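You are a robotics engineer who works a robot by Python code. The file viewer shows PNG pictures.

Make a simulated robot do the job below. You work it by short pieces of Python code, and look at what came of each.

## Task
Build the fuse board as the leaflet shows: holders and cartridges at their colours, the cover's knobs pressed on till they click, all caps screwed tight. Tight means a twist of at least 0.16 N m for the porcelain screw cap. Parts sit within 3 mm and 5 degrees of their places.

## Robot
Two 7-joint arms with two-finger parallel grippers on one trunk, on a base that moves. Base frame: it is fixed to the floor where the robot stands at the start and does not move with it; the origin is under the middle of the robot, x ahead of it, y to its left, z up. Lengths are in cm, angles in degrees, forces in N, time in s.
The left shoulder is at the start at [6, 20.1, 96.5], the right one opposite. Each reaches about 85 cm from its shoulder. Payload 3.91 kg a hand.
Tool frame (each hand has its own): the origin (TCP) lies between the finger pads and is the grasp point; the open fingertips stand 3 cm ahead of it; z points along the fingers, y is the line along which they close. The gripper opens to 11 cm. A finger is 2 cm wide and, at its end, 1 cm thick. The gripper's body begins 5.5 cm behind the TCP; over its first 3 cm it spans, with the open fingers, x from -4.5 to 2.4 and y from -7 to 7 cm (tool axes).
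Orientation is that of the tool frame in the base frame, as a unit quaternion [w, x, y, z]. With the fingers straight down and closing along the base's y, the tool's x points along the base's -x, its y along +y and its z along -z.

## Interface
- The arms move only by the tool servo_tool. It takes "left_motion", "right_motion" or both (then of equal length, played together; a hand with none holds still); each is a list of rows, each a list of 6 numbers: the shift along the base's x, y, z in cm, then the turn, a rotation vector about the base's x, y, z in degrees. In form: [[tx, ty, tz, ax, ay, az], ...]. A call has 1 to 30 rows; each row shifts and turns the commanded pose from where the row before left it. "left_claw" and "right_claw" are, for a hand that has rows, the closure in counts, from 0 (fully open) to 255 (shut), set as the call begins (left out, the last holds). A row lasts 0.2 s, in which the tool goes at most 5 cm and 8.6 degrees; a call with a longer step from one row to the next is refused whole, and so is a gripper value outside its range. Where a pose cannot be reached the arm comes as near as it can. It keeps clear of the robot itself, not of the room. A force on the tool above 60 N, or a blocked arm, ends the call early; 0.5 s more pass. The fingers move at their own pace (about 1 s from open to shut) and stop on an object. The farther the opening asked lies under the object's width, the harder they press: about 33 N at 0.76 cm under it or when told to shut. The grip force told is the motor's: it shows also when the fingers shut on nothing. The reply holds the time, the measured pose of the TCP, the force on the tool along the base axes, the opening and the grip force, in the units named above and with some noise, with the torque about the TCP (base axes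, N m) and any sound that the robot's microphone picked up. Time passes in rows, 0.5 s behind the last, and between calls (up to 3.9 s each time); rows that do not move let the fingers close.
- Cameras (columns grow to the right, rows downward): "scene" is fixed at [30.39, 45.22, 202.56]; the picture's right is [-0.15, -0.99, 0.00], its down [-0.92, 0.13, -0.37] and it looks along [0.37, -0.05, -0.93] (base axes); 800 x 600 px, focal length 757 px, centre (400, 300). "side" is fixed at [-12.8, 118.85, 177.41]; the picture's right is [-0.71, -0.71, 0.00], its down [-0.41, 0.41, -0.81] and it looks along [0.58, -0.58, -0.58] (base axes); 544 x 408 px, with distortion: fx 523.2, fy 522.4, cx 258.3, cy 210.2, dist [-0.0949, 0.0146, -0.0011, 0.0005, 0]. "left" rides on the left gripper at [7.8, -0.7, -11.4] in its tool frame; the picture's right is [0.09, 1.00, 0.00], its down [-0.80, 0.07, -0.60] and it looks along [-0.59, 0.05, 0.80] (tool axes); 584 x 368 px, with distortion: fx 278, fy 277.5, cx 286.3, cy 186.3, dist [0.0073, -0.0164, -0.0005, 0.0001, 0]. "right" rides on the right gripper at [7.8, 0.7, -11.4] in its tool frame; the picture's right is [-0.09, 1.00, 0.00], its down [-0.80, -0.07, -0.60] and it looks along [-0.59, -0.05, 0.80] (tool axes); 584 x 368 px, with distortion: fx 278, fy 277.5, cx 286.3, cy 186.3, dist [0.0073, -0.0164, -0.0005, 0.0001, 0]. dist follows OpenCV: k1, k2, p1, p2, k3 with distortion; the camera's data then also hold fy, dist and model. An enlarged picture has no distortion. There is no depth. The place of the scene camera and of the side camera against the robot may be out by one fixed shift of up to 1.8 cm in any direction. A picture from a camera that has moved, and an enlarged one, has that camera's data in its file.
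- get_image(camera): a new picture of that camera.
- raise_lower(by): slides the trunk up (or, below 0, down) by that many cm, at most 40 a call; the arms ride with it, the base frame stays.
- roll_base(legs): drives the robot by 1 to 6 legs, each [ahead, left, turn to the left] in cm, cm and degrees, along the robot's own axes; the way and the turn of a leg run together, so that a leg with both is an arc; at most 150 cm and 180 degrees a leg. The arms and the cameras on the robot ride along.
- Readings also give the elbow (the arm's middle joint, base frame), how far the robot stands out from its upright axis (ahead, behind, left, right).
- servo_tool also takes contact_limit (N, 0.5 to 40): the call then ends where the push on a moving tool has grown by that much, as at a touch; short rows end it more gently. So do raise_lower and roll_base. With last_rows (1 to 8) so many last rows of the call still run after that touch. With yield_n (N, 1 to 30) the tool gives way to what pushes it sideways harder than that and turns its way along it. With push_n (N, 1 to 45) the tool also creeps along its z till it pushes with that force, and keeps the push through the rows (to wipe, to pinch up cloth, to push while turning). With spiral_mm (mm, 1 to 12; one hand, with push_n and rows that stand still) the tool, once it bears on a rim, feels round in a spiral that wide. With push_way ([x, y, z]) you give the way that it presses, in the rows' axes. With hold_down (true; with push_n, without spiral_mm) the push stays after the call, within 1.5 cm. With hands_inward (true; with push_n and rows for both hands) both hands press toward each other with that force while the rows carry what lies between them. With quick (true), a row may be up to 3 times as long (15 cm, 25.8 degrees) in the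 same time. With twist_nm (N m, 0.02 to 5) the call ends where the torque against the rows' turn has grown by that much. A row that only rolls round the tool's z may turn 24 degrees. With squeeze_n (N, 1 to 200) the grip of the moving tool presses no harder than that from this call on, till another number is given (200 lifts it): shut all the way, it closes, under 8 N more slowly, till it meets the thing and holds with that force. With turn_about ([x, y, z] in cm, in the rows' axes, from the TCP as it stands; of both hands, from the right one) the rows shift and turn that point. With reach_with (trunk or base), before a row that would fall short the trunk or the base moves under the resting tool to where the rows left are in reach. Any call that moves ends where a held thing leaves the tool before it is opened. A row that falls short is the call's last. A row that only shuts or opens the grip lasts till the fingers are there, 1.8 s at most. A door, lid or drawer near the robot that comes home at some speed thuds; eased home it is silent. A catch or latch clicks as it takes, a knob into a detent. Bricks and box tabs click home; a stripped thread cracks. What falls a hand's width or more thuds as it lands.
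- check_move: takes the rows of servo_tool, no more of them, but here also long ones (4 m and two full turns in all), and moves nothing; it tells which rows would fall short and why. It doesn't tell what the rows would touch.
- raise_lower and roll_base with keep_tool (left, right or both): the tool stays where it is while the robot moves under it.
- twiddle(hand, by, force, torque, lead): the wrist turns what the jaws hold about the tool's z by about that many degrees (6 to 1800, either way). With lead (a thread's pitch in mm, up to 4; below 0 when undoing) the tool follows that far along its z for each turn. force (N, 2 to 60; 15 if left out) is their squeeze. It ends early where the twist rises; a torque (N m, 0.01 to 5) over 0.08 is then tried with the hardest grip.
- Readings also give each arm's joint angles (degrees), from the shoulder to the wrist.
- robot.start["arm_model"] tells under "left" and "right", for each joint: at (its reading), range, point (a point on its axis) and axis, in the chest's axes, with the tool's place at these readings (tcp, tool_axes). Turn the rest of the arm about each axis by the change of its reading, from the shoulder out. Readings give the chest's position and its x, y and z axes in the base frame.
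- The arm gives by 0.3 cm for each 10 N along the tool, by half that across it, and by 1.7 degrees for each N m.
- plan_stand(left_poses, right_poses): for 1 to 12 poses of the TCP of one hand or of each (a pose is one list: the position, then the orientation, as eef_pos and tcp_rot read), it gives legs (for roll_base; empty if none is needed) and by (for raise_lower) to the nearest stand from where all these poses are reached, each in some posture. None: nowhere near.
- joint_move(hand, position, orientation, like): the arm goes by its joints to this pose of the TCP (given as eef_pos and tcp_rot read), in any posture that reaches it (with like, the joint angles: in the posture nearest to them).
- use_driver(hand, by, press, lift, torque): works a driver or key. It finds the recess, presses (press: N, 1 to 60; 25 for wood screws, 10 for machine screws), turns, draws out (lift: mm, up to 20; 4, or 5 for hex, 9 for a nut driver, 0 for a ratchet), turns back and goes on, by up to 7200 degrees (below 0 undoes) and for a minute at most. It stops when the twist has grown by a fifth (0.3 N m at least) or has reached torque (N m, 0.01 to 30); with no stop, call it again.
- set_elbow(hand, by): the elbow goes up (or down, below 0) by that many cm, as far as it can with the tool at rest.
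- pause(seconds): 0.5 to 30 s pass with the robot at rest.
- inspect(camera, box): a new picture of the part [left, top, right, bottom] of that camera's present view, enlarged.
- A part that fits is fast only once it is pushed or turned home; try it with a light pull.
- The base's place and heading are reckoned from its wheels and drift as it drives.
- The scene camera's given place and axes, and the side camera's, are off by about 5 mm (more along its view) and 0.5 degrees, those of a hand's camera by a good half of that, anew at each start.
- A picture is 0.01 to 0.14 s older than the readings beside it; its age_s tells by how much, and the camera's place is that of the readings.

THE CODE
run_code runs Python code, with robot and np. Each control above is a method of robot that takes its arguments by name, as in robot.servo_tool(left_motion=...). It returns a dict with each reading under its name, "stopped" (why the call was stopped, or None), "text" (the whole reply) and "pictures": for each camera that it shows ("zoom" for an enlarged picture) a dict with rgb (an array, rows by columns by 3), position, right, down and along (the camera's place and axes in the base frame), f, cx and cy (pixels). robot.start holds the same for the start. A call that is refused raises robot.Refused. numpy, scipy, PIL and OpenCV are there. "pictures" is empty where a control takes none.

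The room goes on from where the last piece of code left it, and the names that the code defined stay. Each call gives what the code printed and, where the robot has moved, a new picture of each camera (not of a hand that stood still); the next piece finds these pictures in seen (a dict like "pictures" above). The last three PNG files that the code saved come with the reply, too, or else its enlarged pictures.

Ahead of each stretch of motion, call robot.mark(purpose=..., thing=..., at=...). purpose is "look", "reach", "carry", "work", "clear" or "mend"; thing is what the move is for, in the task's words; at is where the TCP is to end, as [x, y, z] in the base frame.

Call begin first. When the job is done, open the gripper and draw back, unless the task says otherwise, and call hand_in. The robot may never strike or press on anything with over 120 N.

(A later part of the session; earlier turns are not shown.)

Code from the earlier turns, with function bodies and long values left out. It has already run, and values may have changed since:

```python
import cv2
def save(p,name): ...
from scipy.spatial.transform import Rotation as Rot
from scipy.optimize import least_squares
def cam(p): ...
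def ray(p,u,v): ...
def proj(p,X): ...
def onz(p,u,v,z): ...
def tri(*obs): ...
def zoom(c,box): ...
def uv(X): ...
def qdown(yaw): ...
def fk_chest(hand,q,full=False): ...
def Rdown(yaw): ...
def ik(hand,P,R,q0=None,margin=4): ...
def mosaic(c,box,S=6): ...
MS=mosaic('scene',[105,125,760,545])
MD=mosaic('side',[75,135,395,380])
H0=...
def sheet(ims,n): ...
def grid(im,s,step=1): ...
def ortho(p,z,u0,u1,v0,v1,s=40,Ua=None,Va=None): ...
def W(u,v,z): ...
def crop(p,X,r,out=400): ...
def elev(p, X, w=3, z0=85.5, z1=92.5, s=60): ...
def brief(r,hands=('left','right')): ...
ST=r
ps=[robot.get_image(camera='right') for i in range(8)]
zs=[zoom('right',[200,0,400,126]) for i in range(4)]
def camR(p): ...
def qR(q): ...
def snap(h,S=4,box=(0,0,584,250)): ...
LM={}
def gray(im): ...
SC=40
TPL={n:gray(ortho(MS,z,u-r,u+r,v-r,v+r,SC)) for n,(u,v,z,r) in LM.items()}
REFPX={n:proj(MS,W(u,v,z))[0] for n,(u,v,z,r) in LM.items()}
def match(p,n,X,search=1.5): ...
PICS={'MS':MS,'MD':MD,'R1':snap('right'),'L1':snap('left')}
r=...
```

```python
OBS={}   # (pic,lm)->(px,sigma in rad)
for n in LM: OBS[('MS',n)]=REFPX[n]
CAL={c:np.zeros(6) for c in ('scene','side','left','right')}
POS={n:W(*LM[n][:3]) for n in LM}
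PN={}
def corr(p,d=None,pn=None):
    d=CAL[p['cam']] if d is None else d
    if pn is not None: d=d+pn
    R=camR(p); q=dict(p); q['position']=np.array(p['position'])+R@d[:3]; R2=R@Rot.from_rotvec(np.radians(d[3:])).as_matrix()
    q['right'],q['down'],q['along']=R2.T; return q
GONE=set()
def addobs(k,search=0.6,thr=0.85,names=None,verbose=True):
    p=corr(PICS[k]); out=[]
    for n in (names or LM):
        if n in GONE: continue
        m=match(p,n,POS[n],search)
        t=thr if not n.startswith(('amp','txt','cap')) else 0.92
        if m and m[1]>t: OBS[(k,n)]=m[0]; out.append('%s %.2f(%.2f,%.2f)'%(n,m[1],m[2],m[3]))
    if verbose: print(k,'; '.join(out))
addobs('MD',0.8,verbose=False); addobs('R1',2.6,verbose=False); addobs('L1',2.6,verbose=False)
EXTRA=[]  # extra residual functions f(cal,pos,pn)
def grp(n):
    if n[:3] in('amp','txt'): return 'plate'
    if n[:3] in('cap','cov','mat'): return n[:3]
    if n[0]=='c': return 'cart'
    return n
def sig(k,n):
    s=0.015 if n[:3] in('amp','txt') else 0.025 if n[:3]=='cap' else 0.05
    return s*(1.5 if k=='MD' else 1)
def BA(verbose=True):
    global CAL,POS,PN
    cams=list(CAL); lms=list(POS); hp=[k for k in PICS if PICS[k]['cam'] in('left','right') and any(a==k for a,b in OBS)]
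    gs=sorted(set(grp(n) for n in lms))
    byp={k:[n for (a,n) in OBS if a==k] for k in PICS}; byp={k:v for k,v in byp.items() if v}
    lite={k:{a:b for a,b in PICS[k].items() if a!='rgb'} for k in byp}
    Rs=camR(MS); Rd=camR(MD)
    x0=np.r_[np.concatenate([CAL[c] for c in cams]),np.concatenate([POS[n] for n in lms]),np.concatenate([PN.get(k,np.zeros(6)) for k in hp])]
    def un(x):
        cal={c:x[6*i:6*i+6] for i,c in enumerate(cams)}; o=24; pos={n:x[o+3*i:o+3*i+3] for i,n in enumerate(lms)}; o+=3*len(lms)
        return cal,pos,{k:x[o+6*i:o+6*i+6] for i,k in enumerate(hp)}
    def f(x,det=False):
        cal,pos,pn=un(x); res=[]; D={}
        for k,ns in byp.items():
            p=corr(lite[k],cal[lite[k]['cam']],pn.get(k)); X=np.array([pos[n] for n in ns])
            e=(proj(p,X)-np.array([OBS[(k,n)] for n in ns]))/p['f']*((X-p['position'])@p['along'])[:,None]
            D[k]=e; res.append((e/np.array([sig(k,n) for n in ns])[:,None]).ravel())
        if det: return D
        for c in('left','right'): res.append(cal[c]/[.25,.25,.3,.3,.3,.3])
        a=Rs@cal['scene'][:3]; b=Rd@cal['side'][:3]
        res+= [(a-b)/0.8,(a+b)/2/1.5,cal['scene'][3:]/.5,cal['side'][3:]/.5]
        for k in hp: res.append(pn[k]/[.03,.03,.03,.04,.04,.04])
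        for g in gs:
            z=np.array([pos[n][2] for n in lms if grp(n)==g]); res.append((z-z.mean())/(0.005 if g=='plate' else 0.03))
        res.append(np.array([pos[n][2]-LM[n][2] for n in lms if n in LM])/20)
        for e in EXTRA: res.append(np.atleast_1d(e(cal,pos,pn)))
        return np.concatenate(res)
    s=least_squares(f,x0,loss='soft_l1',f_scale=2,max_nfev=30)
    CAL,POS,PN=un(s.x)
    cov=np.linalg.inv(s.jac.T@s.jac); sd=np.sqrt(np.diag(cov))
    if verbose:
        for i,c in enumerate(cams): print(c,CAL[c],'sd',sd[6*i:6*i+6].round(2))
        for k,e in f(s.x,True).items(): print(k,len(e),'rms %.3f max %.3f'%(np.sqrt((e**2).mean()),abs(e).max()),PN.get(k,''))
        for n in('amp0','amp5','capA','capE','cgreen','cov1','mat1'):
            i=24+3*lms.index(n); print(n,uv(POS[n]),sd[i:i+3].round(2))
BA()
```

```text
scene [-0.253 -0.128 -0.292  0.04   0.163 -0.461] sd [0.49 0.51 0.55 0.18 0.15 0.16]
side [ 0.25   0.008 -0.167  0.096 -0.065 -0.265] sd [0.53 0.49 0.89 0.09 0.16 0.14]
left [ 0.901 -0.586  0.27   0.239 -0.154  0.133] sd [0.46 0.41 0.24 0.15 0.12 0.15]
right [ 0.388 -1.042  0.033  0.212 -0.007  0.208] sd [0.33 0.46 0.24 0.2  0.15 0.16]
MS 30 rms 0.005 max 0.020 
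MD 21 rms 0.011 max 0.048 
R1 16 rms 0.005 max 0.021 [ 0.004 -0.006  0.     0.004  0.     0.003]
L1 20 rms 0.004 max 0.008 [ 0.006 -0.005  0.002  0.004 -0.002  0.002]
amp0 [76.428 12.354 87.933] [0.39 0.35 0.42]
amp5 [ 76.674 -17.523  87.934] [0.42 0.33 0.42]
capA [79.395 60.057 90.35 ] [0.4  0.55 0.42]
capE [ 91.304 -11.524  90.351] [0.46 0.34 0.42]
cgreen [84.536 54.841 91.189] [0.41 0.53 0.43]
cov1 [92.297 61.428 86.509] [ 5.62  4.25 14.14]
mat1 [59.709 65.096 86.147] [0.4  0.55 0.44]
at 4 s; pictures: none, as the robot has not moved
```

```python
def BA(verbose=True,it=6):
    global CAL,POS,PN
    cams=list(CAL); lms=list(POS); hp=[k for k in PICS if PICS[k]['cam'] in('left','right') and any(a==k for a,b in OBS)]
    gs=sorted(set(grp(n) for n in lms))
    byp={k:[n for (a,n) in OBS if a==k] for k in PICS}; byp={k:v for k,v in byp.items() if v}
    lite={k:{a:b for a,b in PICS[k].items() if a!='rgb'} for k in byp}
    Rs=camR(MS); Rd=camR(MD); ob={k:np.array([OBS[(k,n)] for n in ns]) for k,ns in byp.items()}; sg={k:np.array([sig(k,n) for n in ns])[:,None] for k,ns in byp.items()}
    x=np.r_[np.concatenate([CAL[c] for c in cams]),np.concatenate([POS[n] for n in lms]),np.concatenate([PN.get(k,np.zeros(6)) for k in hp])]
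    def un(x):
        cal={c:x[6*i:6*i+6] for i,c in enumerate(cams)}; o=24; pos={n:x[o+3*i:o+3*i+3] for i,n in enumerate(lms)}; o+=3*len(lms)
        return cal,pos,{k:x[o+6*i:o+6*i+6] for i,k in enumerate(hp)}
    gi={g:[n for n in lms if grp(n)==g] for g in gs}
    def f(x,det=False):
        cal,pos,pn=un(x); res=[]; D={}
        for k,ns in byp.items():
            p=corr(lite[k],cal[lite[k]['cam']],pn.get(k)); X=np.array([pos[n] for n in ns])
            e=(proj(p,X)-ob[k])/p['f']*((X-p['position'])@p['along'])[:,None]
            D[k]=e; t=(e/sg[k]).ravel(); res.append(t/(1+(t/3)**2)**.25)
        if det: return D
        for c in('left','right'): res.append(cal[c]/[.22,.22,.3,.3,.3,.3])
        a=Rs@cal['scene'][:3]; b=Rd@cal['side'][:3]
        ra=Rs@cal['scene'][3:]; rb=Rd@cal['side'][3:]
        res+= [(a-b)/1.0,(a+b)/2/2,(ra-rb)/.7,(ra+rb)/2/[.35,.35,1]]
        for k in hp: res.append(pn[k]/[.03,.03,.03,.04,.04,.04])
        for g in gs:
            z=np.array([pos[n][2] for n in gi[g]]); res.append((z-z.mean())/(0.005 if g=='plate' else 0.03))
        res.append(np.array([pos[n][2]-LM[n][2] for n in lms if n in LM])/20)
        for e in EXTRA: res.append(np.atleast_1d(e(cal,pos,pn)))
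        return np.concatenate(res)
    for i in range(it):
        r0=f(x); J=np.array([(f(x+1e-5*e)-r0)/1e-5 for e in np.eye(len(x))]).T
        dx=np.linalg.lstsq(J,-r0,rcond=None)[0]; x=x+dx
        if abs(dx).max()<2e-3: break
    CAL,POS,PN=un(x)
    sd=np.sqrt(np.diag(np.linalg.inv(J.T@J)))
    if verbose:
        print('cost',(f(x)**2).sum().round(1),len(r0)-len(x),i)
        for i,c in enumerate(cams): print(c,CAL[c],'sd',sd[6*i:6*i+6].round(2))
        for k,e in f(x,True).items(): print(k,len(e),'rms %.3f max %.3f'%(np.sqrt((e**2).mean()),abs(e).max()),PN.get(k,''))
        for n in('amp0','amp5','capA','capE','cgreen','cov1','mat1'):
            i=24+3*lms.index(n); print(n,uv(POS[n]),sd[i:i+3].round(2))
BA()
addobs('R1');addobs('L1');addobs('MD',thr=.75)
BA()
```

```text
cost 7.6 144 2
scene [ 0.418 -0.883 -0.354  0.164  0.018 -0.632] sd [0.32 0.38 0.38 0.17 0.15 0.16]
side [ 0.663 -1.073  0.522  0.121 -0.299 -0.319] sd [0.42 0.31 0.59 0.09 0.16 0.13]
left [ 0.047  0.054  0.07   0.067 -0.037 -0.033] sd [0.21 0.19 0.23 0.14 0.12 0.14]
right [-0.046 -0.056 -0.048  0.08   0.098  0.048] sd [0.21 0.19 0.23 0.18 0.15 0.14]
MS 30 rms 0.005 max 0.027 
MD 21 rms 0.011 max 0.056 
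R1 16 rms 0.004 max 0.020 [-0.001 -0.001 -0.     0.001  0.002  0.001]
L1 20 rms 0.003 max 0.008 [ 0.001  0.001  0.001  0.001 -0.001 -0.001]
amp0 [77.072 11.749 88.735] [0.23 0.18 0.29]
amp5 [ 77.423 -18.022  88.735] [0.25 0.21 0.29]
capA [79.848 59.304 91.165] [0.26 0.29 0.29]
capE [ 91.98  -11.995  91.175] [0.28 0.21 0.29]
cgreen [84.978 54.121 92.032] [0.27 0.29 0.31]
cov1 [93.106 60.899 86.5  ] [ 5.63  4.27 14.14]
mat1 [60.211 64.24  86.969] [0.26 0.3  0.31]
R1 amp0 0.99(-0.00,-0.00); txt0 0.98(-0.01,0.00); amp1 0.99(0.00,-0.00); txt1 0.99(-0.01,0.00); amp2 0.99(0.00,-0.00); txt2 0.99(-0.01,0.00); amp3 0.99(0.00,-0.00); txt3 0.99(-0.00,0.00); amp4 0.99(0.00,-0.00); txt4 0.98(-0.01,0.00); amp5 0.98(0.00,-0.00); txt5 0.98(-0.00,-0.00); capC 0.99(0.00,0.00); capD 0.99(0.01,0.00); capE 0.99(0.01,-0.00); mat3 0.98(-0.01,-0.02)
L1 txt0 0.96(-0.01,0.00); amp1 0.95(-0.00,-0.00); txt1 0.95(-0.01,-0.00); amp2 0.96(-0.00,0.00); txt2 0.96(-0.01,0.00); amp3 0.97(0.00,-0.00); txt3 0.95(-0.00,0.00); amp4 0.97(0.00,-0.00); txt4 0.97(-0.01,0.00); cbrown 0.92(-0.00,0.00); cgreen 0.93(-0.00,0.00); cgrey 0.86(-0.00,-0.00); cred 0.92(0.00,-0.00); cblue 0.89(0.00,-0.01); capA 0.99(0.00,0.00); capB 0.99(0.00,-0.00); capE 0.99(0.01,-0.01); capF 0.99(0.00,0.00); mat1 0.97(-0.00,-0.01)
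MD amp0 0.96(0.01,-0.00); txt0 0.94(0.00,0.00); amp1 0.95(0.01,-0.01); txt1 0.95(0.00,-0.01); amp2 0.96(0.01,-0.01); txt2 0.96(0.00,-0.01); amp3 0.96(-0.01,0.01); txt3 0.95(-0.02,0.02); amp4 0.96(0.00,0.00); txt4 0.96(-0.01,0.01); amp5 0.96(0.00,0.00); txt5 0.96(0.00,0.01); cbrown 0.79(-0.03,-0.03); capA 0.99(-0.02,0.02); capB 0.99(-0.00,0.02); capC 0.98(0.02,-0.01); capD 0.99(-0.00,0.01); capE 0.98(0.01,-0.01); capF 0.99(0.00,0.00); mat1 0.83(-0.03,-0.01); mat2 0.90(0.01,-0.01); mat3 0.96(-0.01,0.02); mat4 0.87(-0.03,-0.05)
cost 6.8 148 1
scene [ 0.477 -0.867 -0.381  0.177 -0.015 -0.621] sd [0.31 0.37 0.38 0.17 0.14 0.16]
side [ 0.669 -1.118  0.453  0.105 -0.307 -0.311] sd [0.42 0.31 0.59 0.08 0.16 0.13]
left [ 0.042  0.06   0.054  0.055 -0.024 -0.028] sd [0.21 0.19 0.23 0.14 0.12 0.14]
right [-0.042 -0.063 -0.032  0.064  0.108  0.058] sd [0.21 0.19 0.23 0.18 0.15 0.14]
MS 30 rms 0.005 max 0.026 
MD 23 rms 0.011 max 0.053 
R1 16 rms 0.004 max 0.017 [-0.001 -0.001 -0.     0.001  0.002  0.001]
L1 20 rms 0.003 max 0.006 [ 0.001  0.001  0.001  0.001 -0.    -0.001]
amp0 [77.085 11.754 88.738] [0.22 0.18 0.29]
amp5 [ 77.432 -18.014  88.738] [0.25 0.21 0.29]
capA [79.865 59.322 91.171] [0.26 0.29 0.29]
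capE [ 91.993 -11.99   91.181] [0.27 0.21 0.29]
cgreen [84.985 54.132 92.059] [0.27 0.29 0.3 ]
cov1 [93.133 60.921 86.5  ] [ 5.64  4.28 14.14]
mat1 [60.217 64.252 86.98 ] [0.26 0.29 0.31]
at 4 s; pictures: none, as the robot has not moved
```

```python
def toolpose(r,h): return np.array(r[h+'_eef_pos']),qR(r[h+'_tcp_rot'])
MOUNT={}
for h in('left','right'):
    out=[]
    for r,p in((robot.start,robot.start['pictures'][h]),(ST,PICS['L1' if h=='left' else 'R1'])):
        P,R=toolpose(r,h); out.append((R.T@(p['position']-P),R.T@camR(p))); print(h,out[-1][0],out[-1][1].T.round(4).tolist())
FZ={}
FZ['r1']=zoom('right',[130,130,227,191]); FZ['r2']=zoom('right',[360,115,457,176]); FZ['l1']=zoom('left',[120,112,217,173]); FZ['l2']=zoom('left',[355,130,452,191])
def gam(im,g=0.6): return (255*(im/255.)**g).astype(np.uint8)
save(sheet([gam(FZ[k]['rgb']) for k in('r1','r2','l1','l2')],2),'a.png'); print(FZ['r1']['rgb'].shape)
```

```text
left [  7.784  -0.864 -11.234] [[0.0856, 0.9963, 0.0009], [-0.8007, 0.0694, -0.5951], [-0.593, 0.0502, 0.8037]]
left [  7.789  -0.76  -11.189] [[0.0882, 0.9961, 0.0018], [-0.8, 0.0719, -0.5956], [-0.5934, 0.0511, 0.8033]]
right [  7.963   0.58  -11.534] [[-0.0867, 0.9962, -0.0025], [-0.8, -0.0711, -0.5957], [-0.5937, -0.0497, 0.8032]]
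right [  7.822   0.708 -11.419] [[-0.0881, 0.9961, 0.0005], [-0.8011, -0.0705, -0.5943], [-0.592, -0.0528, 0.8042]]
(372, 584, 3)
at 4 s; pictures: a.png
```

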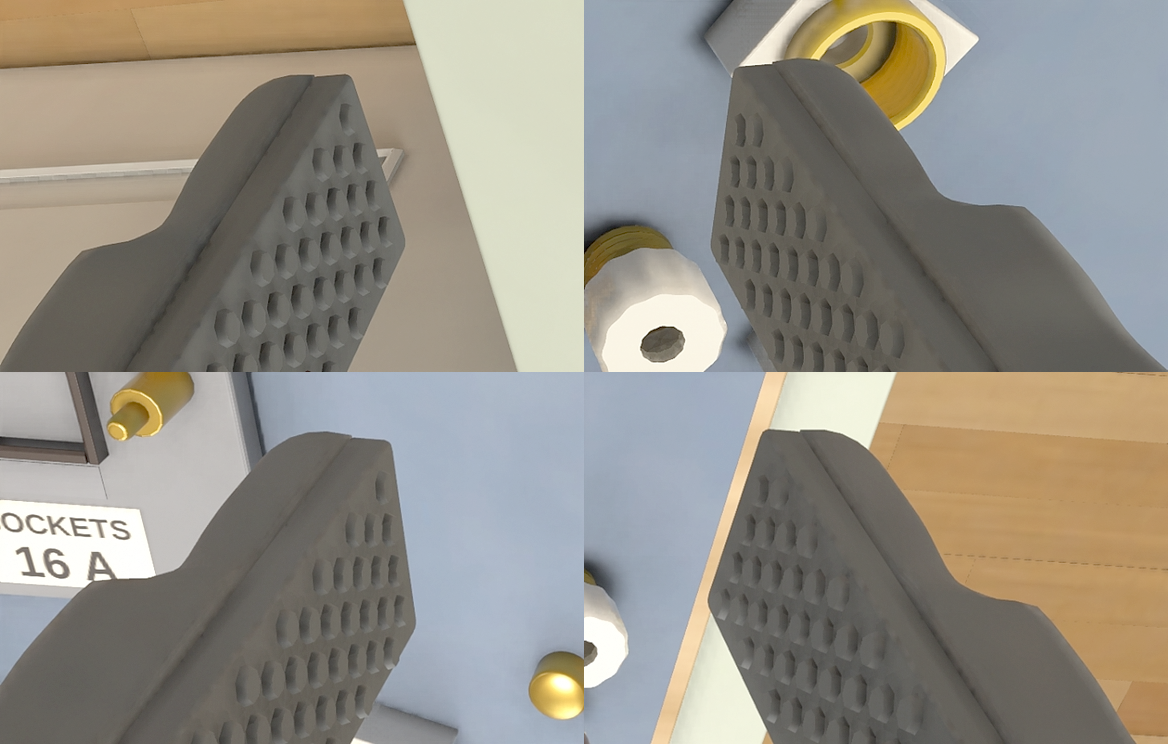

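```python
def nominal(h):
    s=-1 if h=='left' else 1; a=np.radians(36.5); Rz=Rot.from_euler('z',5*s,degrees=True).as_matrix()
    R=Rz@np.array([[0,1,0],[-np.cos(a),0,-np.sin(a)],[-np.sin(a),0,np.cos(a)]]).T
    return np.array([7.8,0.68*s,-11.4]),R
for h in('left','right'): print(nominal(h)[1].T.round(4).tolist())
def intool(p,h=None,d=None):
    h=h or p['cam']; t,R=nominal(h); q={a:b for a,b in p.items()}; q['position']=t; q['right'],q['down'],q['along']=R.T; q['cam']=h
    return corr(q,d)
def handpose(p,h=None):
    h=h or p['cam']; t,R=nominal(h); Rt=camR(p)@R.T; return np.array(p['position'])-Rt@t,Rt
FP={'right':[('r1',-5.5,(349,76),(405,241)),('r2',5.5,(152,69),(127,243))],'left':[('l1',-5.5,(390,69),(415,251)),('l2',5.5,(180,59),(124,229))]}
def showf():
  for h in FP:
    for k,y,a,b in FP[h]:
        q=intool(FZ[k],h,np.zeros(6) if RAW else None); o=[]
        for px in(a,b):
            O,d=ray(q,*px); o.append(O+d*(y-O[1])/d[1])
        print(h,k,o)
RAW=True; showf()
```

```text
[[0.0872, 0.9962, 0.0], [-0.8008, 0.0701, -0.5948], [-0.5926, 0.0518, 0.8039]]
[[-0.0872, 0.9962, 0.0], [-0.8008, -0.0701, -0.5948], [-0.5926, -0.0518, 0.8039]]
right r1 [array([ 0.961, -5.5  ,  2.727]), array([-0.912, -5.5  ,  2.756])]
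right r2 [array([0.973, 5.5  , 2.753]), array([-0.877,  5.5  ,  2.806])]
left l1 [array([ 1.298, -5.5  ,  2.414]), array([-0.536, -5.5  ,  2.411])]
left l2 [array([1.095, 5.5  , 2.811]), array([-0.802,  5.5  ,  2.809])]
at 4 s; pictures: none, as the robot has not moved
```

```python
FL={k:{a:b for a,b in v.items() if a!='rgb'} for k,v in FZ.items()}
def fing_res(cal,pos,pn):
    pts=[]
    for h in FP:
        for k,y,a,b in FP[h]:
            q=intool(FL[k],h,cal[h])
            for px in(a,b):
                O,d=ray(q,*px); pts.append(O+d*(y-O[1])/d[1])
    pts=np.array(pts); z=pts[:,2]; sx=np.tile([1,-1],4); ax=(pts[:,0]*sx).mean()
    return np.r_[(z-z.mean())/0.05,(pts[:,0]-sx*ax)/0.035,(z.mean()-2.85)/0.15]
EXTRA[:]=[fing_res]
BA(); RAW=False; showf()
for n in('cov1','cov2'):
    POS[n]=onz(corr(MS),*REFPX[n],POS['mat1'][2]+0.3)
# edge fitting
def sample(im,px):
    return cv2.remap(im,px[...,0].astype(np.float32),px[...,1].astype(np.float32),cv2.INTER_LINEAR)
def edgefit(ps,model,x0,search=(0.25,0.12,0.07),prior=None,draw=None):
    """model(x)->(points Nx3, normals Nx3, polarity N); ps: list of corrected pictures"""
    x=np.array(x0,float); ims=[cv2.GaussianBlur(p['rgb'].astype(np.float32),(0,0),0.8) for p in ps]
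    for s in search:
        P,N,pol=model(x); T=[]
        for p,im in zip(ps,ims):
            t=np.linspace(-s,s,41); px=proj(p,(P[:,None]+N[:,None]*t[None,:,None]).reshape(-1,3)).reshape(len(P),41,2)
            I=sample(im,px); G=np.gradient(I,axis=1); g=np.where(pol[:,None]==0,np.linalg.norm(G,axis=2),pol[:,None]*G.sum(2)/1.7)
            j=g[:,1:-1].argmax(1)+1; i=np.arange(len(P)); a,b,c=g[i,j-1],g[i,j],g[i,j+1]
            off=np.clip(.5*(a-c)/np.minimum(a-2*b+c,-1e-6),-.5,.5); tt=t[j]+off*(t[1]-t[0])
            E=proj(p,P+N*tt[:,None]); n2=px[:,-1]-px[:,0]; L=np.linalg.norm(n2,axis=1)
            tg=proj(p,P+np.cross(N,[0,0,1.])*.05)-proj(p,P); nn=np.stack([-tg[:,1],tg[:,0]],1); nn/=np.linalg.norm(nn,axis=1)[:,None]
            H,Wd=im.shape[:2]; ok=(E[:,0]>3)&(E[:,0]<Wd-3)&(E[:,1]>3)&(E[:,1]<H-3)&(b>0.3*np.median(b))&(b>0)
            sc=((P-p['position'])@p['along'])/p['f']; T.append((p,E,nn,ok,sc))
        def f(x):
            P=model(x)[0]; r=[(((proj(p,P)-E)*nn).sum(1)*sc*ok)/0.012 for p,E,nn,ok,sc in T]
            if prior is not None: r.append((x-np.array(x0))/np.array(prior))
            return np.concatenate(r)
        so=least_squares(f,x,loss='cauchy'); x=so.x
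    inl=(abs(so.fun[:len(P)*len(ps)])<2)&np.concatenate([t[3] for t in T])
    return x,inl.mean()
def rect(c,yaw,lx,ly,z,n=14,m=0.12,pol=-1):
    # lx along the direction yaw (base frame, degrees)
    a=np.radians(yaw); ex=np.array([np.cos(a),np.sin(a),0]); ey=np.array([-np.sin(a),np.cos(a),0]); C=np.array([c[0],c[1],z]); t=np.linspace(-.5+m,.5-m,n)[:,None]
    P=np.vstack([C+ex*lx/2+ey*ly*t,C-ex*lx/2+ey*ly*t,C+ey*ly/2+ex*lx*t,C-ey*ly/2+ex*lx*t]); N=np.repeat([ex,-ex,ey,-ey],n,0)
    return P,N,np.full(4*n,pol)
def circ(C,r,n=48,pol=0,a0=0,a1=360):
    a=np.radians(np.linspace(a0,a1,n,endpoint=False)); N=np.stack([np.cos(a),np.sin(a),0*a],1); return np.array(C)+r*N,N,np.full(n,pol)
def cat(*ms): return tuple(np.concatenate(a) for a in zip(*ms))
def show(p,P,X=None,r=None,out=400):
    X=P.mean(0) if X is None else X; rr=(r or 3.8)*p['f']/((X-p['position'])@p['along'])
    q=crop(p,X,rr,out); im=q['rgb'].copy()
    for a in proj(q,P): cv2.circle(im,(int(round(a[0]*8)),int(round(a[1]*8))),9,(255,0,255),-1,cv2.LINE_AA,3)
    return im
ZM=POS['amp0'][2]-1.6; print('plate z',POS['amp0'][2])
HC={'red':((157,57),(351,171),(250,340),(57,226)),'brown':((142,113),(335,231),(232,399),(39,281)),'yellow':((172,59),(351,192),(233,352),(53,218)),'green':((124,70),(339,140),(278,327),(62,256)),'blue':((223,12),(411,135),(305,300),(116,178)),'grey':((332,151),(242,359),(62,281),(152,73))}
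HOLD={}; ims=[]
for n,cs in HC.items():
    u,v=H0[n]; px=[proj(MS,W(u+4-b/50,v+4-a/50,88.7))[0] for a,b in cs]; X=np.array([onz(corr(MS),*a,ZM+2.4) for a in px])
    d=X[1]-X[0]+X[2]-X[3]; x0=[*X.mean(0)[:2],np.degrees(np.arctan2(d[1],d[0]))%180,ZM+2.4,4.55,3.95]
    mod=lambda x: rect(x[:2],x[2],x[4],x[5],x[3])
    x,i=edgefit([corr(MS),corr(MD)],mod,x0,prior=[1,1,5,1,.5,.5]); HOLD[n]=x; print(n,x,i,uv(np.r_[x[:2],0])); ims.append(show(corr(MS),mod(x)[0]))
save(sheet(ims,3),'a.png')
```

```text
cost 10.6 165 1
scene [ 0.282 -0.831 -0.188  0.246  0.055 -0.564] sd [0.23 0.3  0.14 0.15 0.11 0.08]
side [ 0.4   -1.012  0.662  0.135 -0.254 -0.264] sd [0.23 0.22 0.25 0.08 0.09 0.1 ]
left [ 0.088  0.108  0.295  0.023 -0.098  0.004] sd [0.02 0.08 0.1  0.12 0.06 0.07]
right [-0.004  0.019  0.073  0.091  0.019  0.087] sd [0.03 0.08 0.1  0.16 0.1  0.07]
MS 30 rms 0.005 max 0.025 
MD 23 rms 0.012 max 0.052 
R1 16 rms 0.003 max 0.012 [ 0.001 -0.004  0.006  0.004  0.001 -0.002]
L1 20 rms 0.003 max 0.007 [-0.001  0.004 -0.006  0.    -0.004  0.005]
amp0 [77.244 11.747 88.636] [0.08 0.04 0.14]
amp5 [ 77.562 -18.03   88.636] [0.08 0.04 0.14]
capA [80.069 59.293 91.065] [0.11 0.08 0.15]
capE [ 92.131 -12.025  91.082] [0.09 0.05 0.15]
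cgreen [85.183 54.102 91.949] [0.12 0.09 0.17]
cov1 [93.292 60.848 86.5  ] [ 5.66  4.25 14.14]
mat1 [60.443 64.239 86.868] [0.1  0.1  0.16]
right r1 [array([ 0.928, -5.5  ,  2.798]), array([-0.943, -5.5  ,  2.826])]
right r2 [array([0.934, 5.5  , 2.798]), array([-0.918,  5.5  ,  2.859])]
left l1 [array([ 0.941, -5.5  ,  2.823]), array([-0.923, -5.5  ,  2.814])]
left l2 [array([0.931, 5.5  , 2.8  ]), array([-0.943,  5.5  ,  2.803])]
plate z 88.63557105875779
red [87.6   31.951 72.761 89.428  4.568  3.98 ] 0.7767857142857143 [92.482 11.911  0.   ]
brown [68.442 60.991 71.502 89.405  4.556  3.965] 0.8392857142857143 [80.176 44.452  0.   ]
yellow [84.526 11.296 65.916 89.42   4.57   3.988] 0.7053571428571429 [84.942 -7.564  0.   ]
green [78.91  39.549 84.943 89.426  4.571  3.975] 0.7678571428571429 [85.674 21.233  0.   ]
blue [93.286 15.576 69.912 89.419  4.573  3.993] 0.7232142857142857 [94.428 -5.314  0.   ]
grey [ 91.883  -3.679 169.179  89.438   4.586   3.989] 0.6517857142857143 [ 88.826 -23.789   0.   ]
at 4 s; pictures: a.png
```

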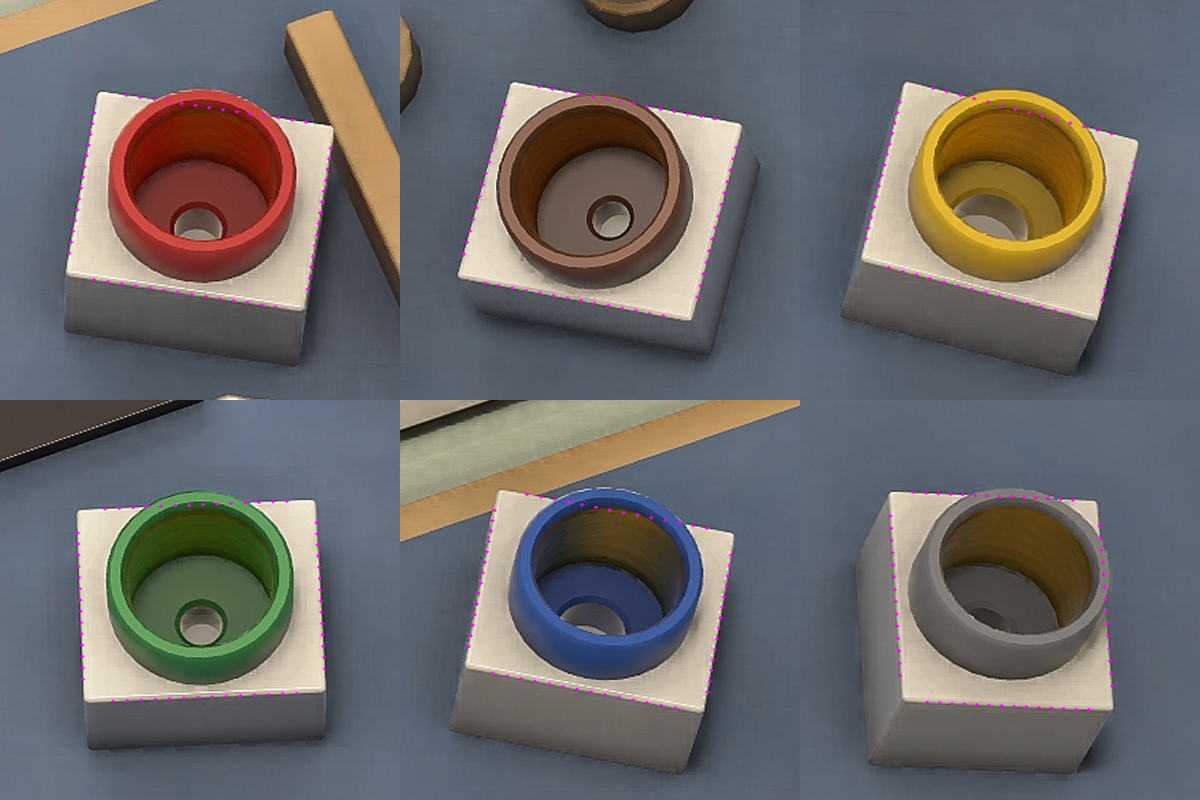

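```python
ZP=POS['amp0'][2]
cS,cD,cR,cL=[corr(PICS[k]) for k in('MS','MD','R1','L1')]
# posts: pin tips
px1=proj(MS,W(80-286/30,21-126/30,88.1))[0]; px2=proj(MS,W(80-285/30,21-1360/30,88.1))[0]
P1=onz(cS,*px1,ZP+4.05); P2=onz(cS,*px2,ZP+4.05); print(P1,P2,np.linalg.norm(P1-P2))
ims=[]
POST=[]
for P in(P1,P2):
    mod=lambda x: circ(x[:3],x[3],pol=0)
    x,i=edgefit([cS,cD,cL if P is P1 else cR],mod,[P[0],P[1],ZP+2.6,0.78],search=(.2,.1,.06),prior=[1,1,1,.1]); print(x,i,uv(x[:3])); POST.append(x)
    ims+=[show(p,mod(x)[0],r=2.5) for p in(cS,cD,cL if P is P1 else cR)]
C=(POST[0][:3]+POST[1][:3])/2; d=POST[0][:3]-POST[1][:3]; print('C',C,np.linalg.norm(d),np.degrees(np.arctan2(d[1],d[0]))-90)
def pockets(x,which=range(6)):
    a=np.radians(x[2]); ey=np.array([-np.sin(a),np.cos(a)])
    return cat(*[rect(x[:2]+ey*(i-2.5)*x[3],x[2],x[4],x[5],x[6],pol=0) for i in which])
x0=[C[0],C[1],np.degrees(np.arctan2(d[1],d[0]))-90,5.955,5.5,4.9,ZP+0.75]
ims+=[show(p,pockets(np.array(x0),[k])[0],r=3.8) for p,k in((cS,2),(cR,1),(cL,4))]
save(sheet(ims,3),'a.png')
```

```text
[65.028 31.689 92.686] [74.222 -7.086 92.686] 39.849400607457085
[65.184 31.664 91.117  0.773] 0.6111111111111112 [70.551 16.559 91.117]
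[74.259 -7.125 91.122  0.733] 0.6736111111111112 [ 70.875 -23.277  91.122]
C [69.722 12.269 91.119] 39.83651286527028 13.166974358362225
at 4 s; pictures: a.png
```

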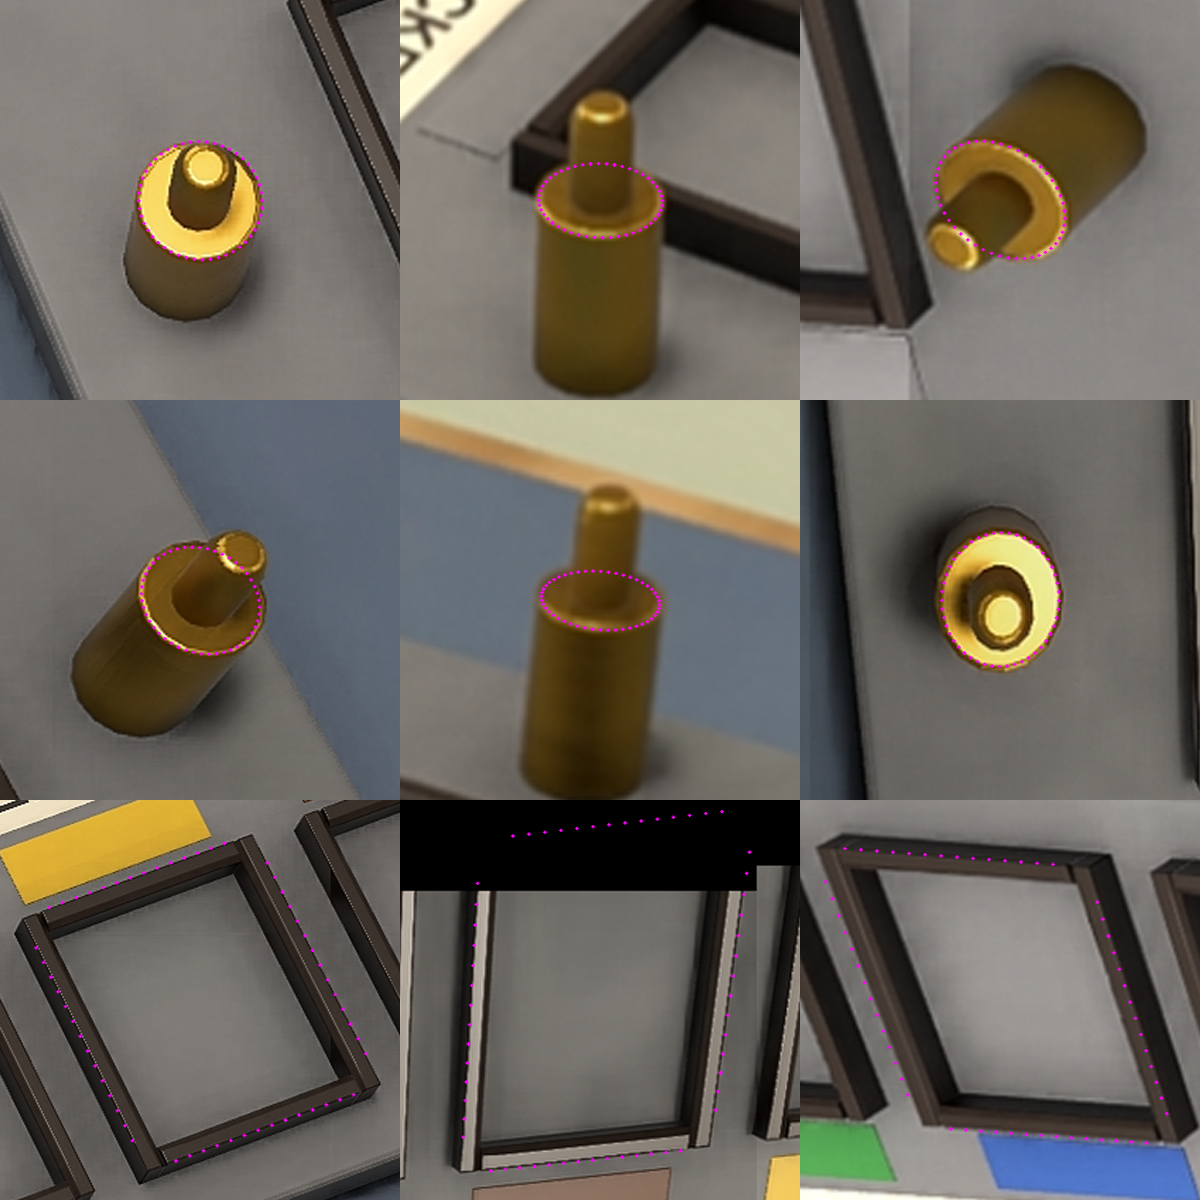

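```python
from scipy.spatial.transform import Slerp
from scipy.ndimage import gaussian_filter1d
LOG=[]
def hp(h):
    p=robot.get_image(camera=h)['pictures'][h]; return handpose(p,h)
def yawof(R): return np.degrees(np.arctan2(-R[0,1],R[1,1]))
def tilt(R): return np.degrees(R[:2,2])
def plan(P0,R0,wps,vmax=4.2,wmax=7.8,rnd=1.5,nmin=2):
    """wps: list of (P,R or yaw or None); returns list of poses, corners rounded, eased at both ends"""
    Ps=[np.array(P0,float)]; Rs=[R0]
    for P,R in wps:
        Ps.append(np.array(P,float)); Rs.append(Rs[-1] if R is None else Rdown(R) if np.isscalar(R) else R)
    Ps=np.array(Ps); rv=[np.zeros(3)]
    for a,b in zip(Rs[:-1],Rs[1:]): rv.append(rv[-1]+Rot.from_matrix(b@a.T).as_rotvec(degrees=True))
    Y=np.hstack([Ps,np.array(rv)]); d=np.diff(Y,axis=0)
    L=np.maximum(np.maximum(np.linalg.norm(d[:,:3],axis=1)/vmax,np.linalg.norm(d[:,3:],axis=1)/wmax),1e-6); s=np.r_[0,np.cumsum(L)]
    t=np.linspace(0,s[-1],601); Yd=np.stack([np.interp(t,s,Y[:,k]) for k in range(6)],1)
    if len(wps)>1 and rnd>0:
        sg=min(rnd/vmax/(t[1]-t[0]),120); pad=np.vstack([2*Yd[0]-Yd[:0:-1],Yd,2*Yd[-1]-Yd[-2::-1]]); Yd=gaussian_filter1d(pad,sg,axis=0)[600:1201]
    n=max(nmin,int(np.ceil(s[-1]+1.3))); w=np.ones(n)
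    if n>=5: w[[0,-1]]=.5; w[-2]=.85; w[1]=.85
    elif n>=3: w[[0,-1]]=.6
    tt=np.r_[0,np.cumsum(w)]/w.sum()*s[-1]
    Ys=np.stack([np.interp(tt,t,Yd[:,k]) for k in range(6)],1); rows=np.diff(Ys,axis=0)
    R=R0
    for r in rows: R=Rot.from_rotvec(r[3:],degrees=True).as_matrix()@R
    # spread the small composition error over the rows, then fix the last
    for it in range(3):
        R=R0
        for r in rows: R=Rot.from_rotvec(r[3:],degrees=True).as_matrix()@R
        e=Rot.from_matrix(Rs[-1]@R.T).as_rotvec(degrees=True); k=max(1,n//4); rows[-k:,3:]+=e/k
    return rows
def claw(w): return int(np.clip(round(255*(1-w/11.0)),0,255))
def after(r,hands):
    global ST
    ST=r; print('t',r['t'],'stopped:',r['stopped'])
    for h in hands:
        P,R=hp(h); Pe,Re=toolpose(r,h); LOG.append((h,P,R,Pe,Re,r[h+'_joint angles'],r['chest position']))
        print(' ',h,'cam',P,'eef',Pe,'yaw %.2f'%yawof(R),'tilt',tilt(R).round(2),'F',r[h+'_wrist_force'],'T',r[h+'_torque'],'w',r[h+'_grip_width'],r[h+'_grasp_force'],'J',[round(a) for a in r[h+'_joint angles']])
    for l in r['text'].split('\n'):
        if not l.startswith(('t:','left_','right_','trunk','robot x','stands','chest')): print('  >',l)
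    return r
def go(left=None,right=None,lw=None,rw=None,vmax=4.2,rnd=1.5,check=True,dry=False,hold=0,nmin=2,**kw):
    M={}
    for h,w in(('left',left),('right',right)):
        if w is not None: M[h]=plan(*hp(h),w,vmax=vmax,rnd=rnd,nmin=nmin)
    n=max(len(m) for m in M.values())+hold; a={h+'_motion':np.vstack([m,np.zeros((n-len(m),6))]).round(4).tolist() for h,m in M.items()}
    if check or dry:
        c=robot.check_move(**a)['text']
        if dry or 'fall' in c and 'no row' not in c.lower(): print('check:',c,n)
        if dry: return a
    if lw is not None: a['left_claw']=claw(lw)
    if rw is not None: a['right_claw']=claw(rw)
    return after(robot.servo_tool(**a,**kw),list(M))
x=HOLD['red']; tgt=[x[0],x[1],96.0]
a=go(right=[([84,22,101],x[2]-90+6),(tgt,x[2]-90)],dry=True,rnd=4); print(np.array(a['right_motion']))
```

```text
check: every row is in reach 13
[[ 0.36   1.69  -0.919  0.    -0.015 -1.374]
 [ 0.612  2.873 -1.562  0.001 -0.026 -2.335]
 [ 0.72   3.38  -1.837  0.001 -0.031 -2.747]
 [ 0.72   3.38  -1.837  0.001 -0.031 -2.747]
 [ 0.72   3.38  -1.837  0.001 -0.031 -2.747]
 [ 0.72   3.38  -1.837  0.001 -0.031 -2.747]
 [ 0.722  3.38  -1.837  0.001 -0.031 -2.745]
 [ 0.74   3.378 -1.831  0.001 -0.03  -2.718]
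 [ 0.821  3.369 -1.803  0.001 -0.024 -2.592]
 [ 0.988  3.351 -1.746  0.    -0.014 -2.338]
 [ 1.136  3.335 -1.696 -0.    -0.004 -2.111]
 [ 1.013  2.83  -1.425 -0.    -0.001 -1.721]
 [ 0.601  1.664 -0.837 -0.    -0.    -1.005]]
at 4 s; pictures: scene, side
```

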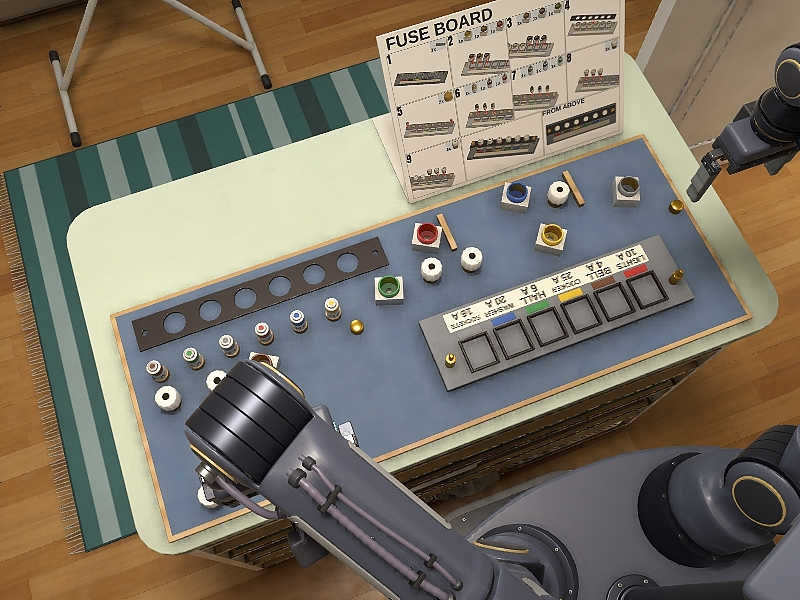

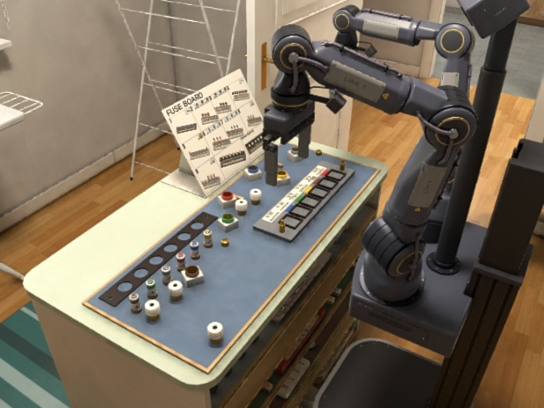

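```python
def go(left=None,right=None,lw=None,rw=None,vmax=4.2,rnd=1.5,check=True,dry=False,hold=0,nmin=2,**kw):
    M={}
    for h,w in(('left',left),('right',right)):
        if w is not None: M[h]=plan(*hp(h),w,vmax=vmax,rnd=rnd,nmin=nmin)
    n=max(len(m) for m in M.values())+hold; a={h+'_motion':np.vstack([m,np.zeros((n-len(m),6))]).round(4).tolist() for h,m in M.items()}
    if check or dry:
        c=robot.check_move(**a)['text']
        if dry or 'every row is in reach' not in c:
            print('check:',c,n); return a
    if lw is not None: a['left_claw']=claw(lw)
    if rw is not None: a['right_claw']=claw(rw)
    return after(robot.servo_tool(**a,**kw),list(M))
robot.mark(purpose='reach',thing='red holder',at=[x[0],x[1],91.2])
go(right=[([86.6,28,101],x[2]-90+2),(tgt,x[2]-90)],rw=6.0,rnd=3)
PICS['R2']=snap('right'); addobs('R2',0.6)
save(cv2.resize(PICS['R2']['rgb'],None,fx=.6,fy=.6,interpolation=cv2.INTER_AREA),'a.png')
```

```text
t 7.6 stopped: None
  right cam [87.347 31.918 96.209] eef [87.42 31.85 96.24] yaw -17.39 tilt [0.09 0.04] F [0.0, 0.0, -0.4] T [0.03, 0.0, -0.04] w 6.01 0.0 J [-30, 73, -9, 32, -9, 85, 58]
  > right joints allow a turn about the tool's z of: [120.0, -240.0]
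R2 capD 0.93(0.14,0.13)
at 8 s; pictures: scene, right, side, a.png
```

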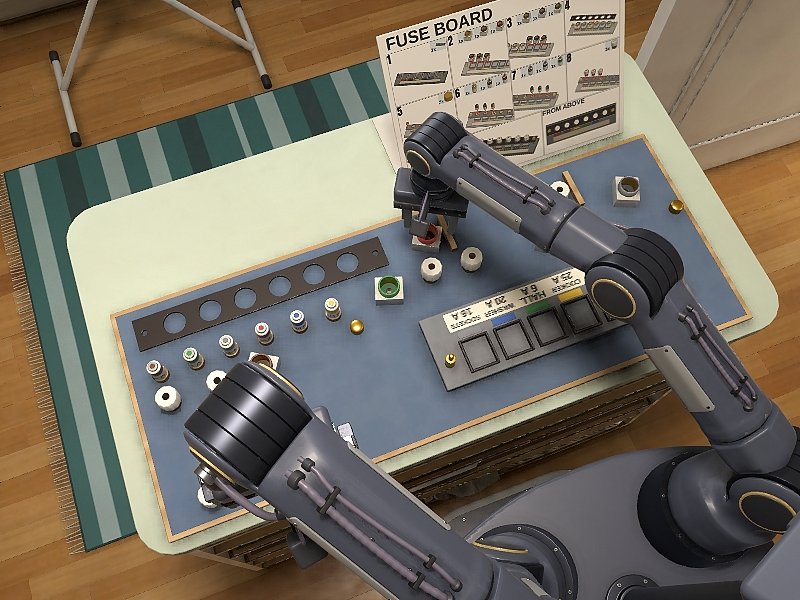

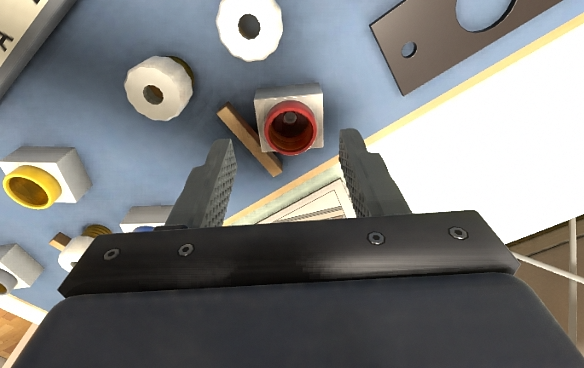

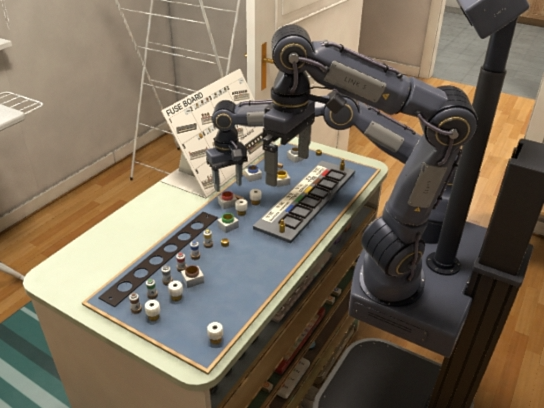

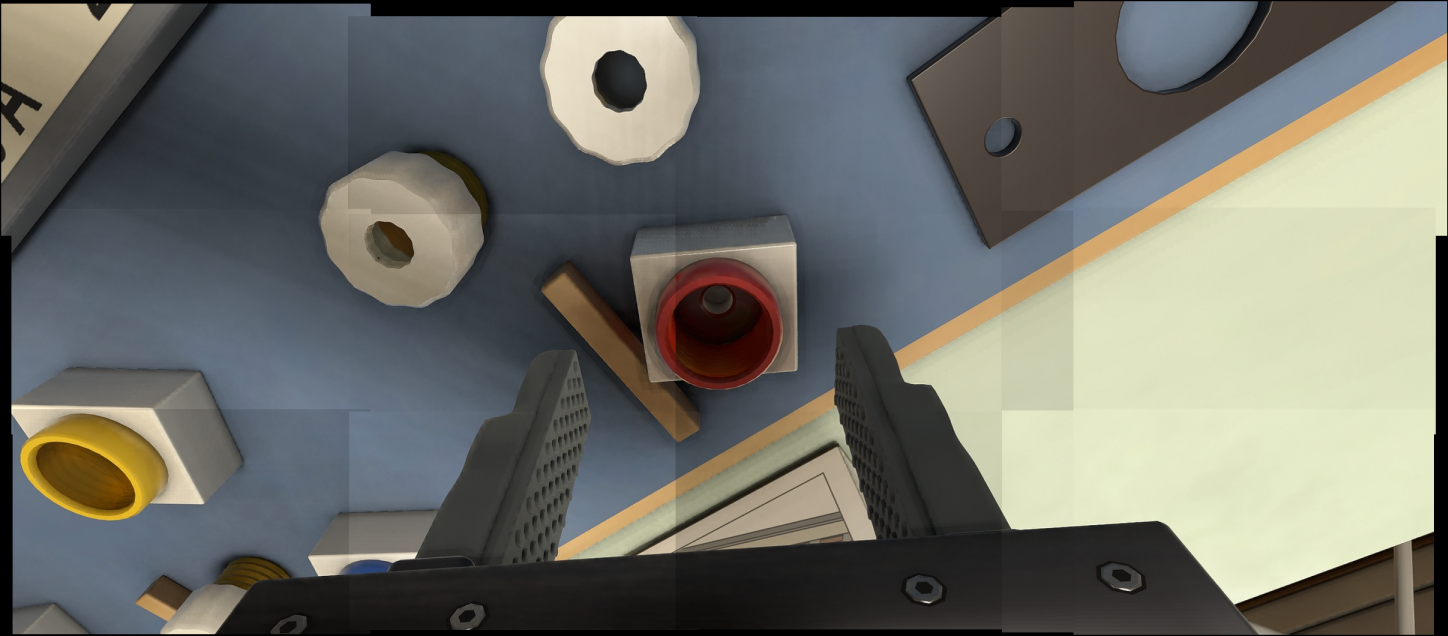

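```python
def grp(n):
    if n[:3] in('amp','txt'): return 'plate'
    if n[:3] in('cap','cov','mat','pos'): return n[:3]
    if n[:2]=='h_': return 'hold'
    if n[0]=='c': return 'cart'
    return n
def sig(k,n):
    s=0.015 if n[:3] in('amp','txt') else 0.02 if n[:3]=='cap' or n[:2]=='h_' else 0.04
    return s*(1.5 if k=='MD' else 1)
for n,x_ in HOLD.items(): POS['h_'+n]=np.array([x_[0],x_[1],x_[3]])
POS['post1']=POST[0][:3].copy(); POS['post2']=POST[1][:3].copy()
def fitlm(p,n,search=(.3,.15,.07),X=None):
    X=POS[n] if X is None else X
    if n[:2]=='h_':
        mod=lambda x: rect(x[:2],x[2],4.58,3.99,X[2]); x0=[X[0],X[1],HOLD[n[2:]][2]]; pr=[1,1,5]
    elif n[:3]=='cap': mod=lambda x: circ([x[0],x[1],X[2]],x[2],pol=1); x0=[X[0],X[1],.56]; pr=[1,1,.03]
    elif n[:3]=='cov': mod=lambda x: circ([x[0],x[1],X[2]],x[2],pol=0); x0=[X[0],X[1],.52]; pr=[1,1,.03]
    elif n[:3]=='pos': mod=lambda x: circ([x[0],x[1],X[2]],x[2],pol=0); x0=[X[0],X[1],.77]; pr=[1,1,.03]
    else: mod=lambda x: circ([x[0],x[1],X[2]],x[2],pol=1); x0=[X[0],X[1],.39]; pr=[1,1,.03]
    x,i=edgefit([p],mod,x0,search,prior=pr); return x,i,mod(x)[0]
def addedge(k,names,ims=None,search=(.3,.15,.07),thr=.45):
    p=corr(PICS[k],pn=PN.get(k))
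    for n in names:
        x,i,P=fitlm(p,n,search); X=np.array([x[0],x[1],POS[n][2]])
        if i>thr: OBS[(k,n)]=proj(p,X)[0]
        print(' ',k,n,(X-POS[n])[:2],'%.2f'%x[2],'inl %.2f'%i)
        if ims is not None: ims.append(show(p,P,out=300,r=3.6 if n[0]=='h' else 1.8))
ims=[]
hs=['h_'+n for n in HOLD]; caps=['cap'+c for c in 'ABCDEF']
import io,contextlib
with contextlib.redirect_stdout(io.StringIO()):
    for k in('MS','MD'): addedge(k,hs+caps+['post1','post2'],search=(.12,.07))
addedge('R1',['h_red','h_grey','capC','capD','capE','post2'],search=(.12,.07)); addedge('L1',['h_brown','h_yellow','capA','capB','capE','capF','post1'],search=(.12,.07))
addedge('MS',['cov1','cov2'],ims)
addedge('R2',['h_red','h_yellow','capC','capD','cov2'],ims); addedge('MD',['cov2'],ims)
save(sheet(ims,4),'a.png')
BA()
```

```text
R1 h_red [0.011 0.021] 72.51 inl 0.70
  R1 h_grey [0.019 0.004] 169.51 inl 0.71
  R1 capC [-0.097 -0.005] 0.58 inl 0.90
  R1 capD [-0.083 -0.039] 0.57 inl 0.88
  R1 capE [-0.142  0.001] 0.57 inl 0.94
  R1 post2 [-0.004 -0.001] 0.72 inl 0.96
  L1 h_brown [ 0.014 -0.006] 71.53 inl 0.77
  L1 h_yellow [ 0.007 -0.011] 65.87 inl 0.77
  L1 capA [0.036 0.02 ] 0.56 inl 0.88
  L1 capB [0.002 0.006] 0.56 inl 0.88
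  L1 capE [-0.148 -0.042] 0.56 inl 0.75
  L1 capF [-0.086  0.153] 0.57 inl 0.90
  L1 post1 [-0.02  -0.013] 0.77 inl 0.50
  MS cov1 [0.012 0.044] 0.49 inl 0.81
  MS cov2 [-0.189 -0.025] 0.40 inl 0.71
  R2 h_red [0.114 0.127] 72.67 inl 0.70
  R2 h_yellow [0.059 0.151] 66.06 inl 0.68
  R2 capC [0.02  0.121] 0.58 inl 1.00
  R2 capD [0.012 0.086] 0.58 inl 0.98
  R2 cov2 [0.036 0.196] 0.50 inl 0.90
  MD cov2 [ 0.034 -0.15 ] 0.45 inl 0.88
cost 30.0 205 4
scene [ 0.415 -0.643 -0.296  0.368 -0.047 -0.544] sd [0.16 0.21 0.13 0.1  0.08 0.05]
side [ 0.505 -0.948  0.45   0.156 -0.336 -0.196] sd [0.18 0.17 0.16 0.05 0.07 0.06]
left [ 0.078  0.092  0.277 -0.067 -0.062  0.006] sd [0.02 0.08 0.1  0.08 0.06 0.06]
right [-0.005 -0.005  0.07  -0.029  0.023  0.067] sd [0.02 0.08 0.1  0.1  0.06 0.05]
MS 38 rms 0.011 max 0.070 
MD 32 rms 0.014 max 0.066 
R1 19 rms 0.005 max 0.014 [ 0.013  0.01   0.029 -0.008 -0.005  0.025]
L1 23 rms 0.005 max 0.024 [ 0.025  0.007 -0.014 -0.003  0.011  0.006]
R2 5 rms 0.016 max 0.039 [-0.041  0.003  0.    -0.001 -0.009 -0.031]
amp0 [77.354 11.783 88.595] [0.04 0.03 0.12]
amp5 [ 77.672 -18.019  88.595] [0.04 0.03 0.12]
capA [80.209 59.408 91.055] [0.06 0.05 0.13]
capE [ 92.098 -11.989  91.079] [0.04 0.03 0.13]
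cgreen [85.289 54.198 91.949] [0.07 0.05 0.14]
cov1 [93.076 60.836 87.32 ] [0.09 0.07 0.15]
mat1 [60.512 64.342 86.835] [0.06 0.06 0.14]
at 8 s; pictures: a.png
```

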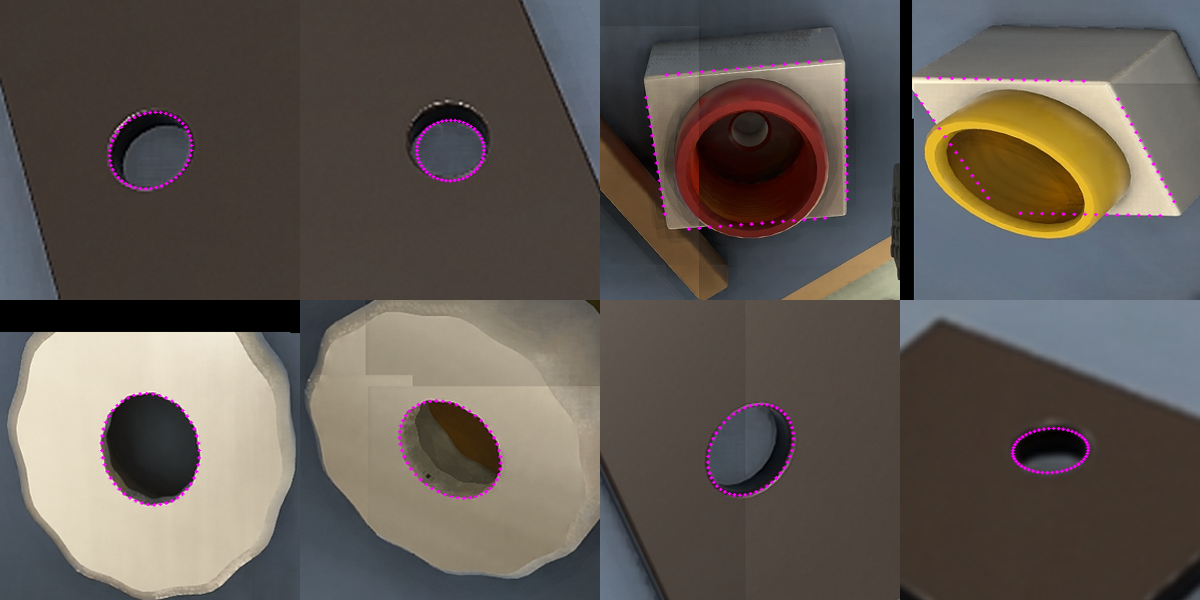

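```python
for k in list(OBS):
    if k[1][:3]=='cov' and k[0]!='MS': del OBS[k]
BA(verbose=False)
x,i,_=fitlm(corr(PICS['R2']),'h_red'); print(x,i,POS['h_red'],POS['amp0'][2])
ZH=POS['h_red'][2]
def grip(h,w=0,**kw): return after(robot.servo_tool(**{h+'_motion':[[0]*6],h+'_claw':claw(w)},**kw),[h])
go(right=[([x[0],x[1],ZH+1.85],x[2]-90)],vmax=2.0,contact_limit=8)
```

```text
[87.734 32.07  72.604] 0.6964285714285714 [87.715 32.025 89.418] 88.59076761612792
t 10.0 stopped: None
  right cam [87.822 32.118 91.091] eef [87.78 32.22 91.06] yaw -17.49 tilt [-0.01 -0.05] F [-0.3, -0.5, 1.3] T [-0.07, 0.03, -0.02] w 6.01 0.2 J [-29, 77, -9, 33, -9, 80, 58]
  > right joints allow a turn about the tool's z of: [120.0, -240.0]
at 10 s; pictures: scene, right, side
```

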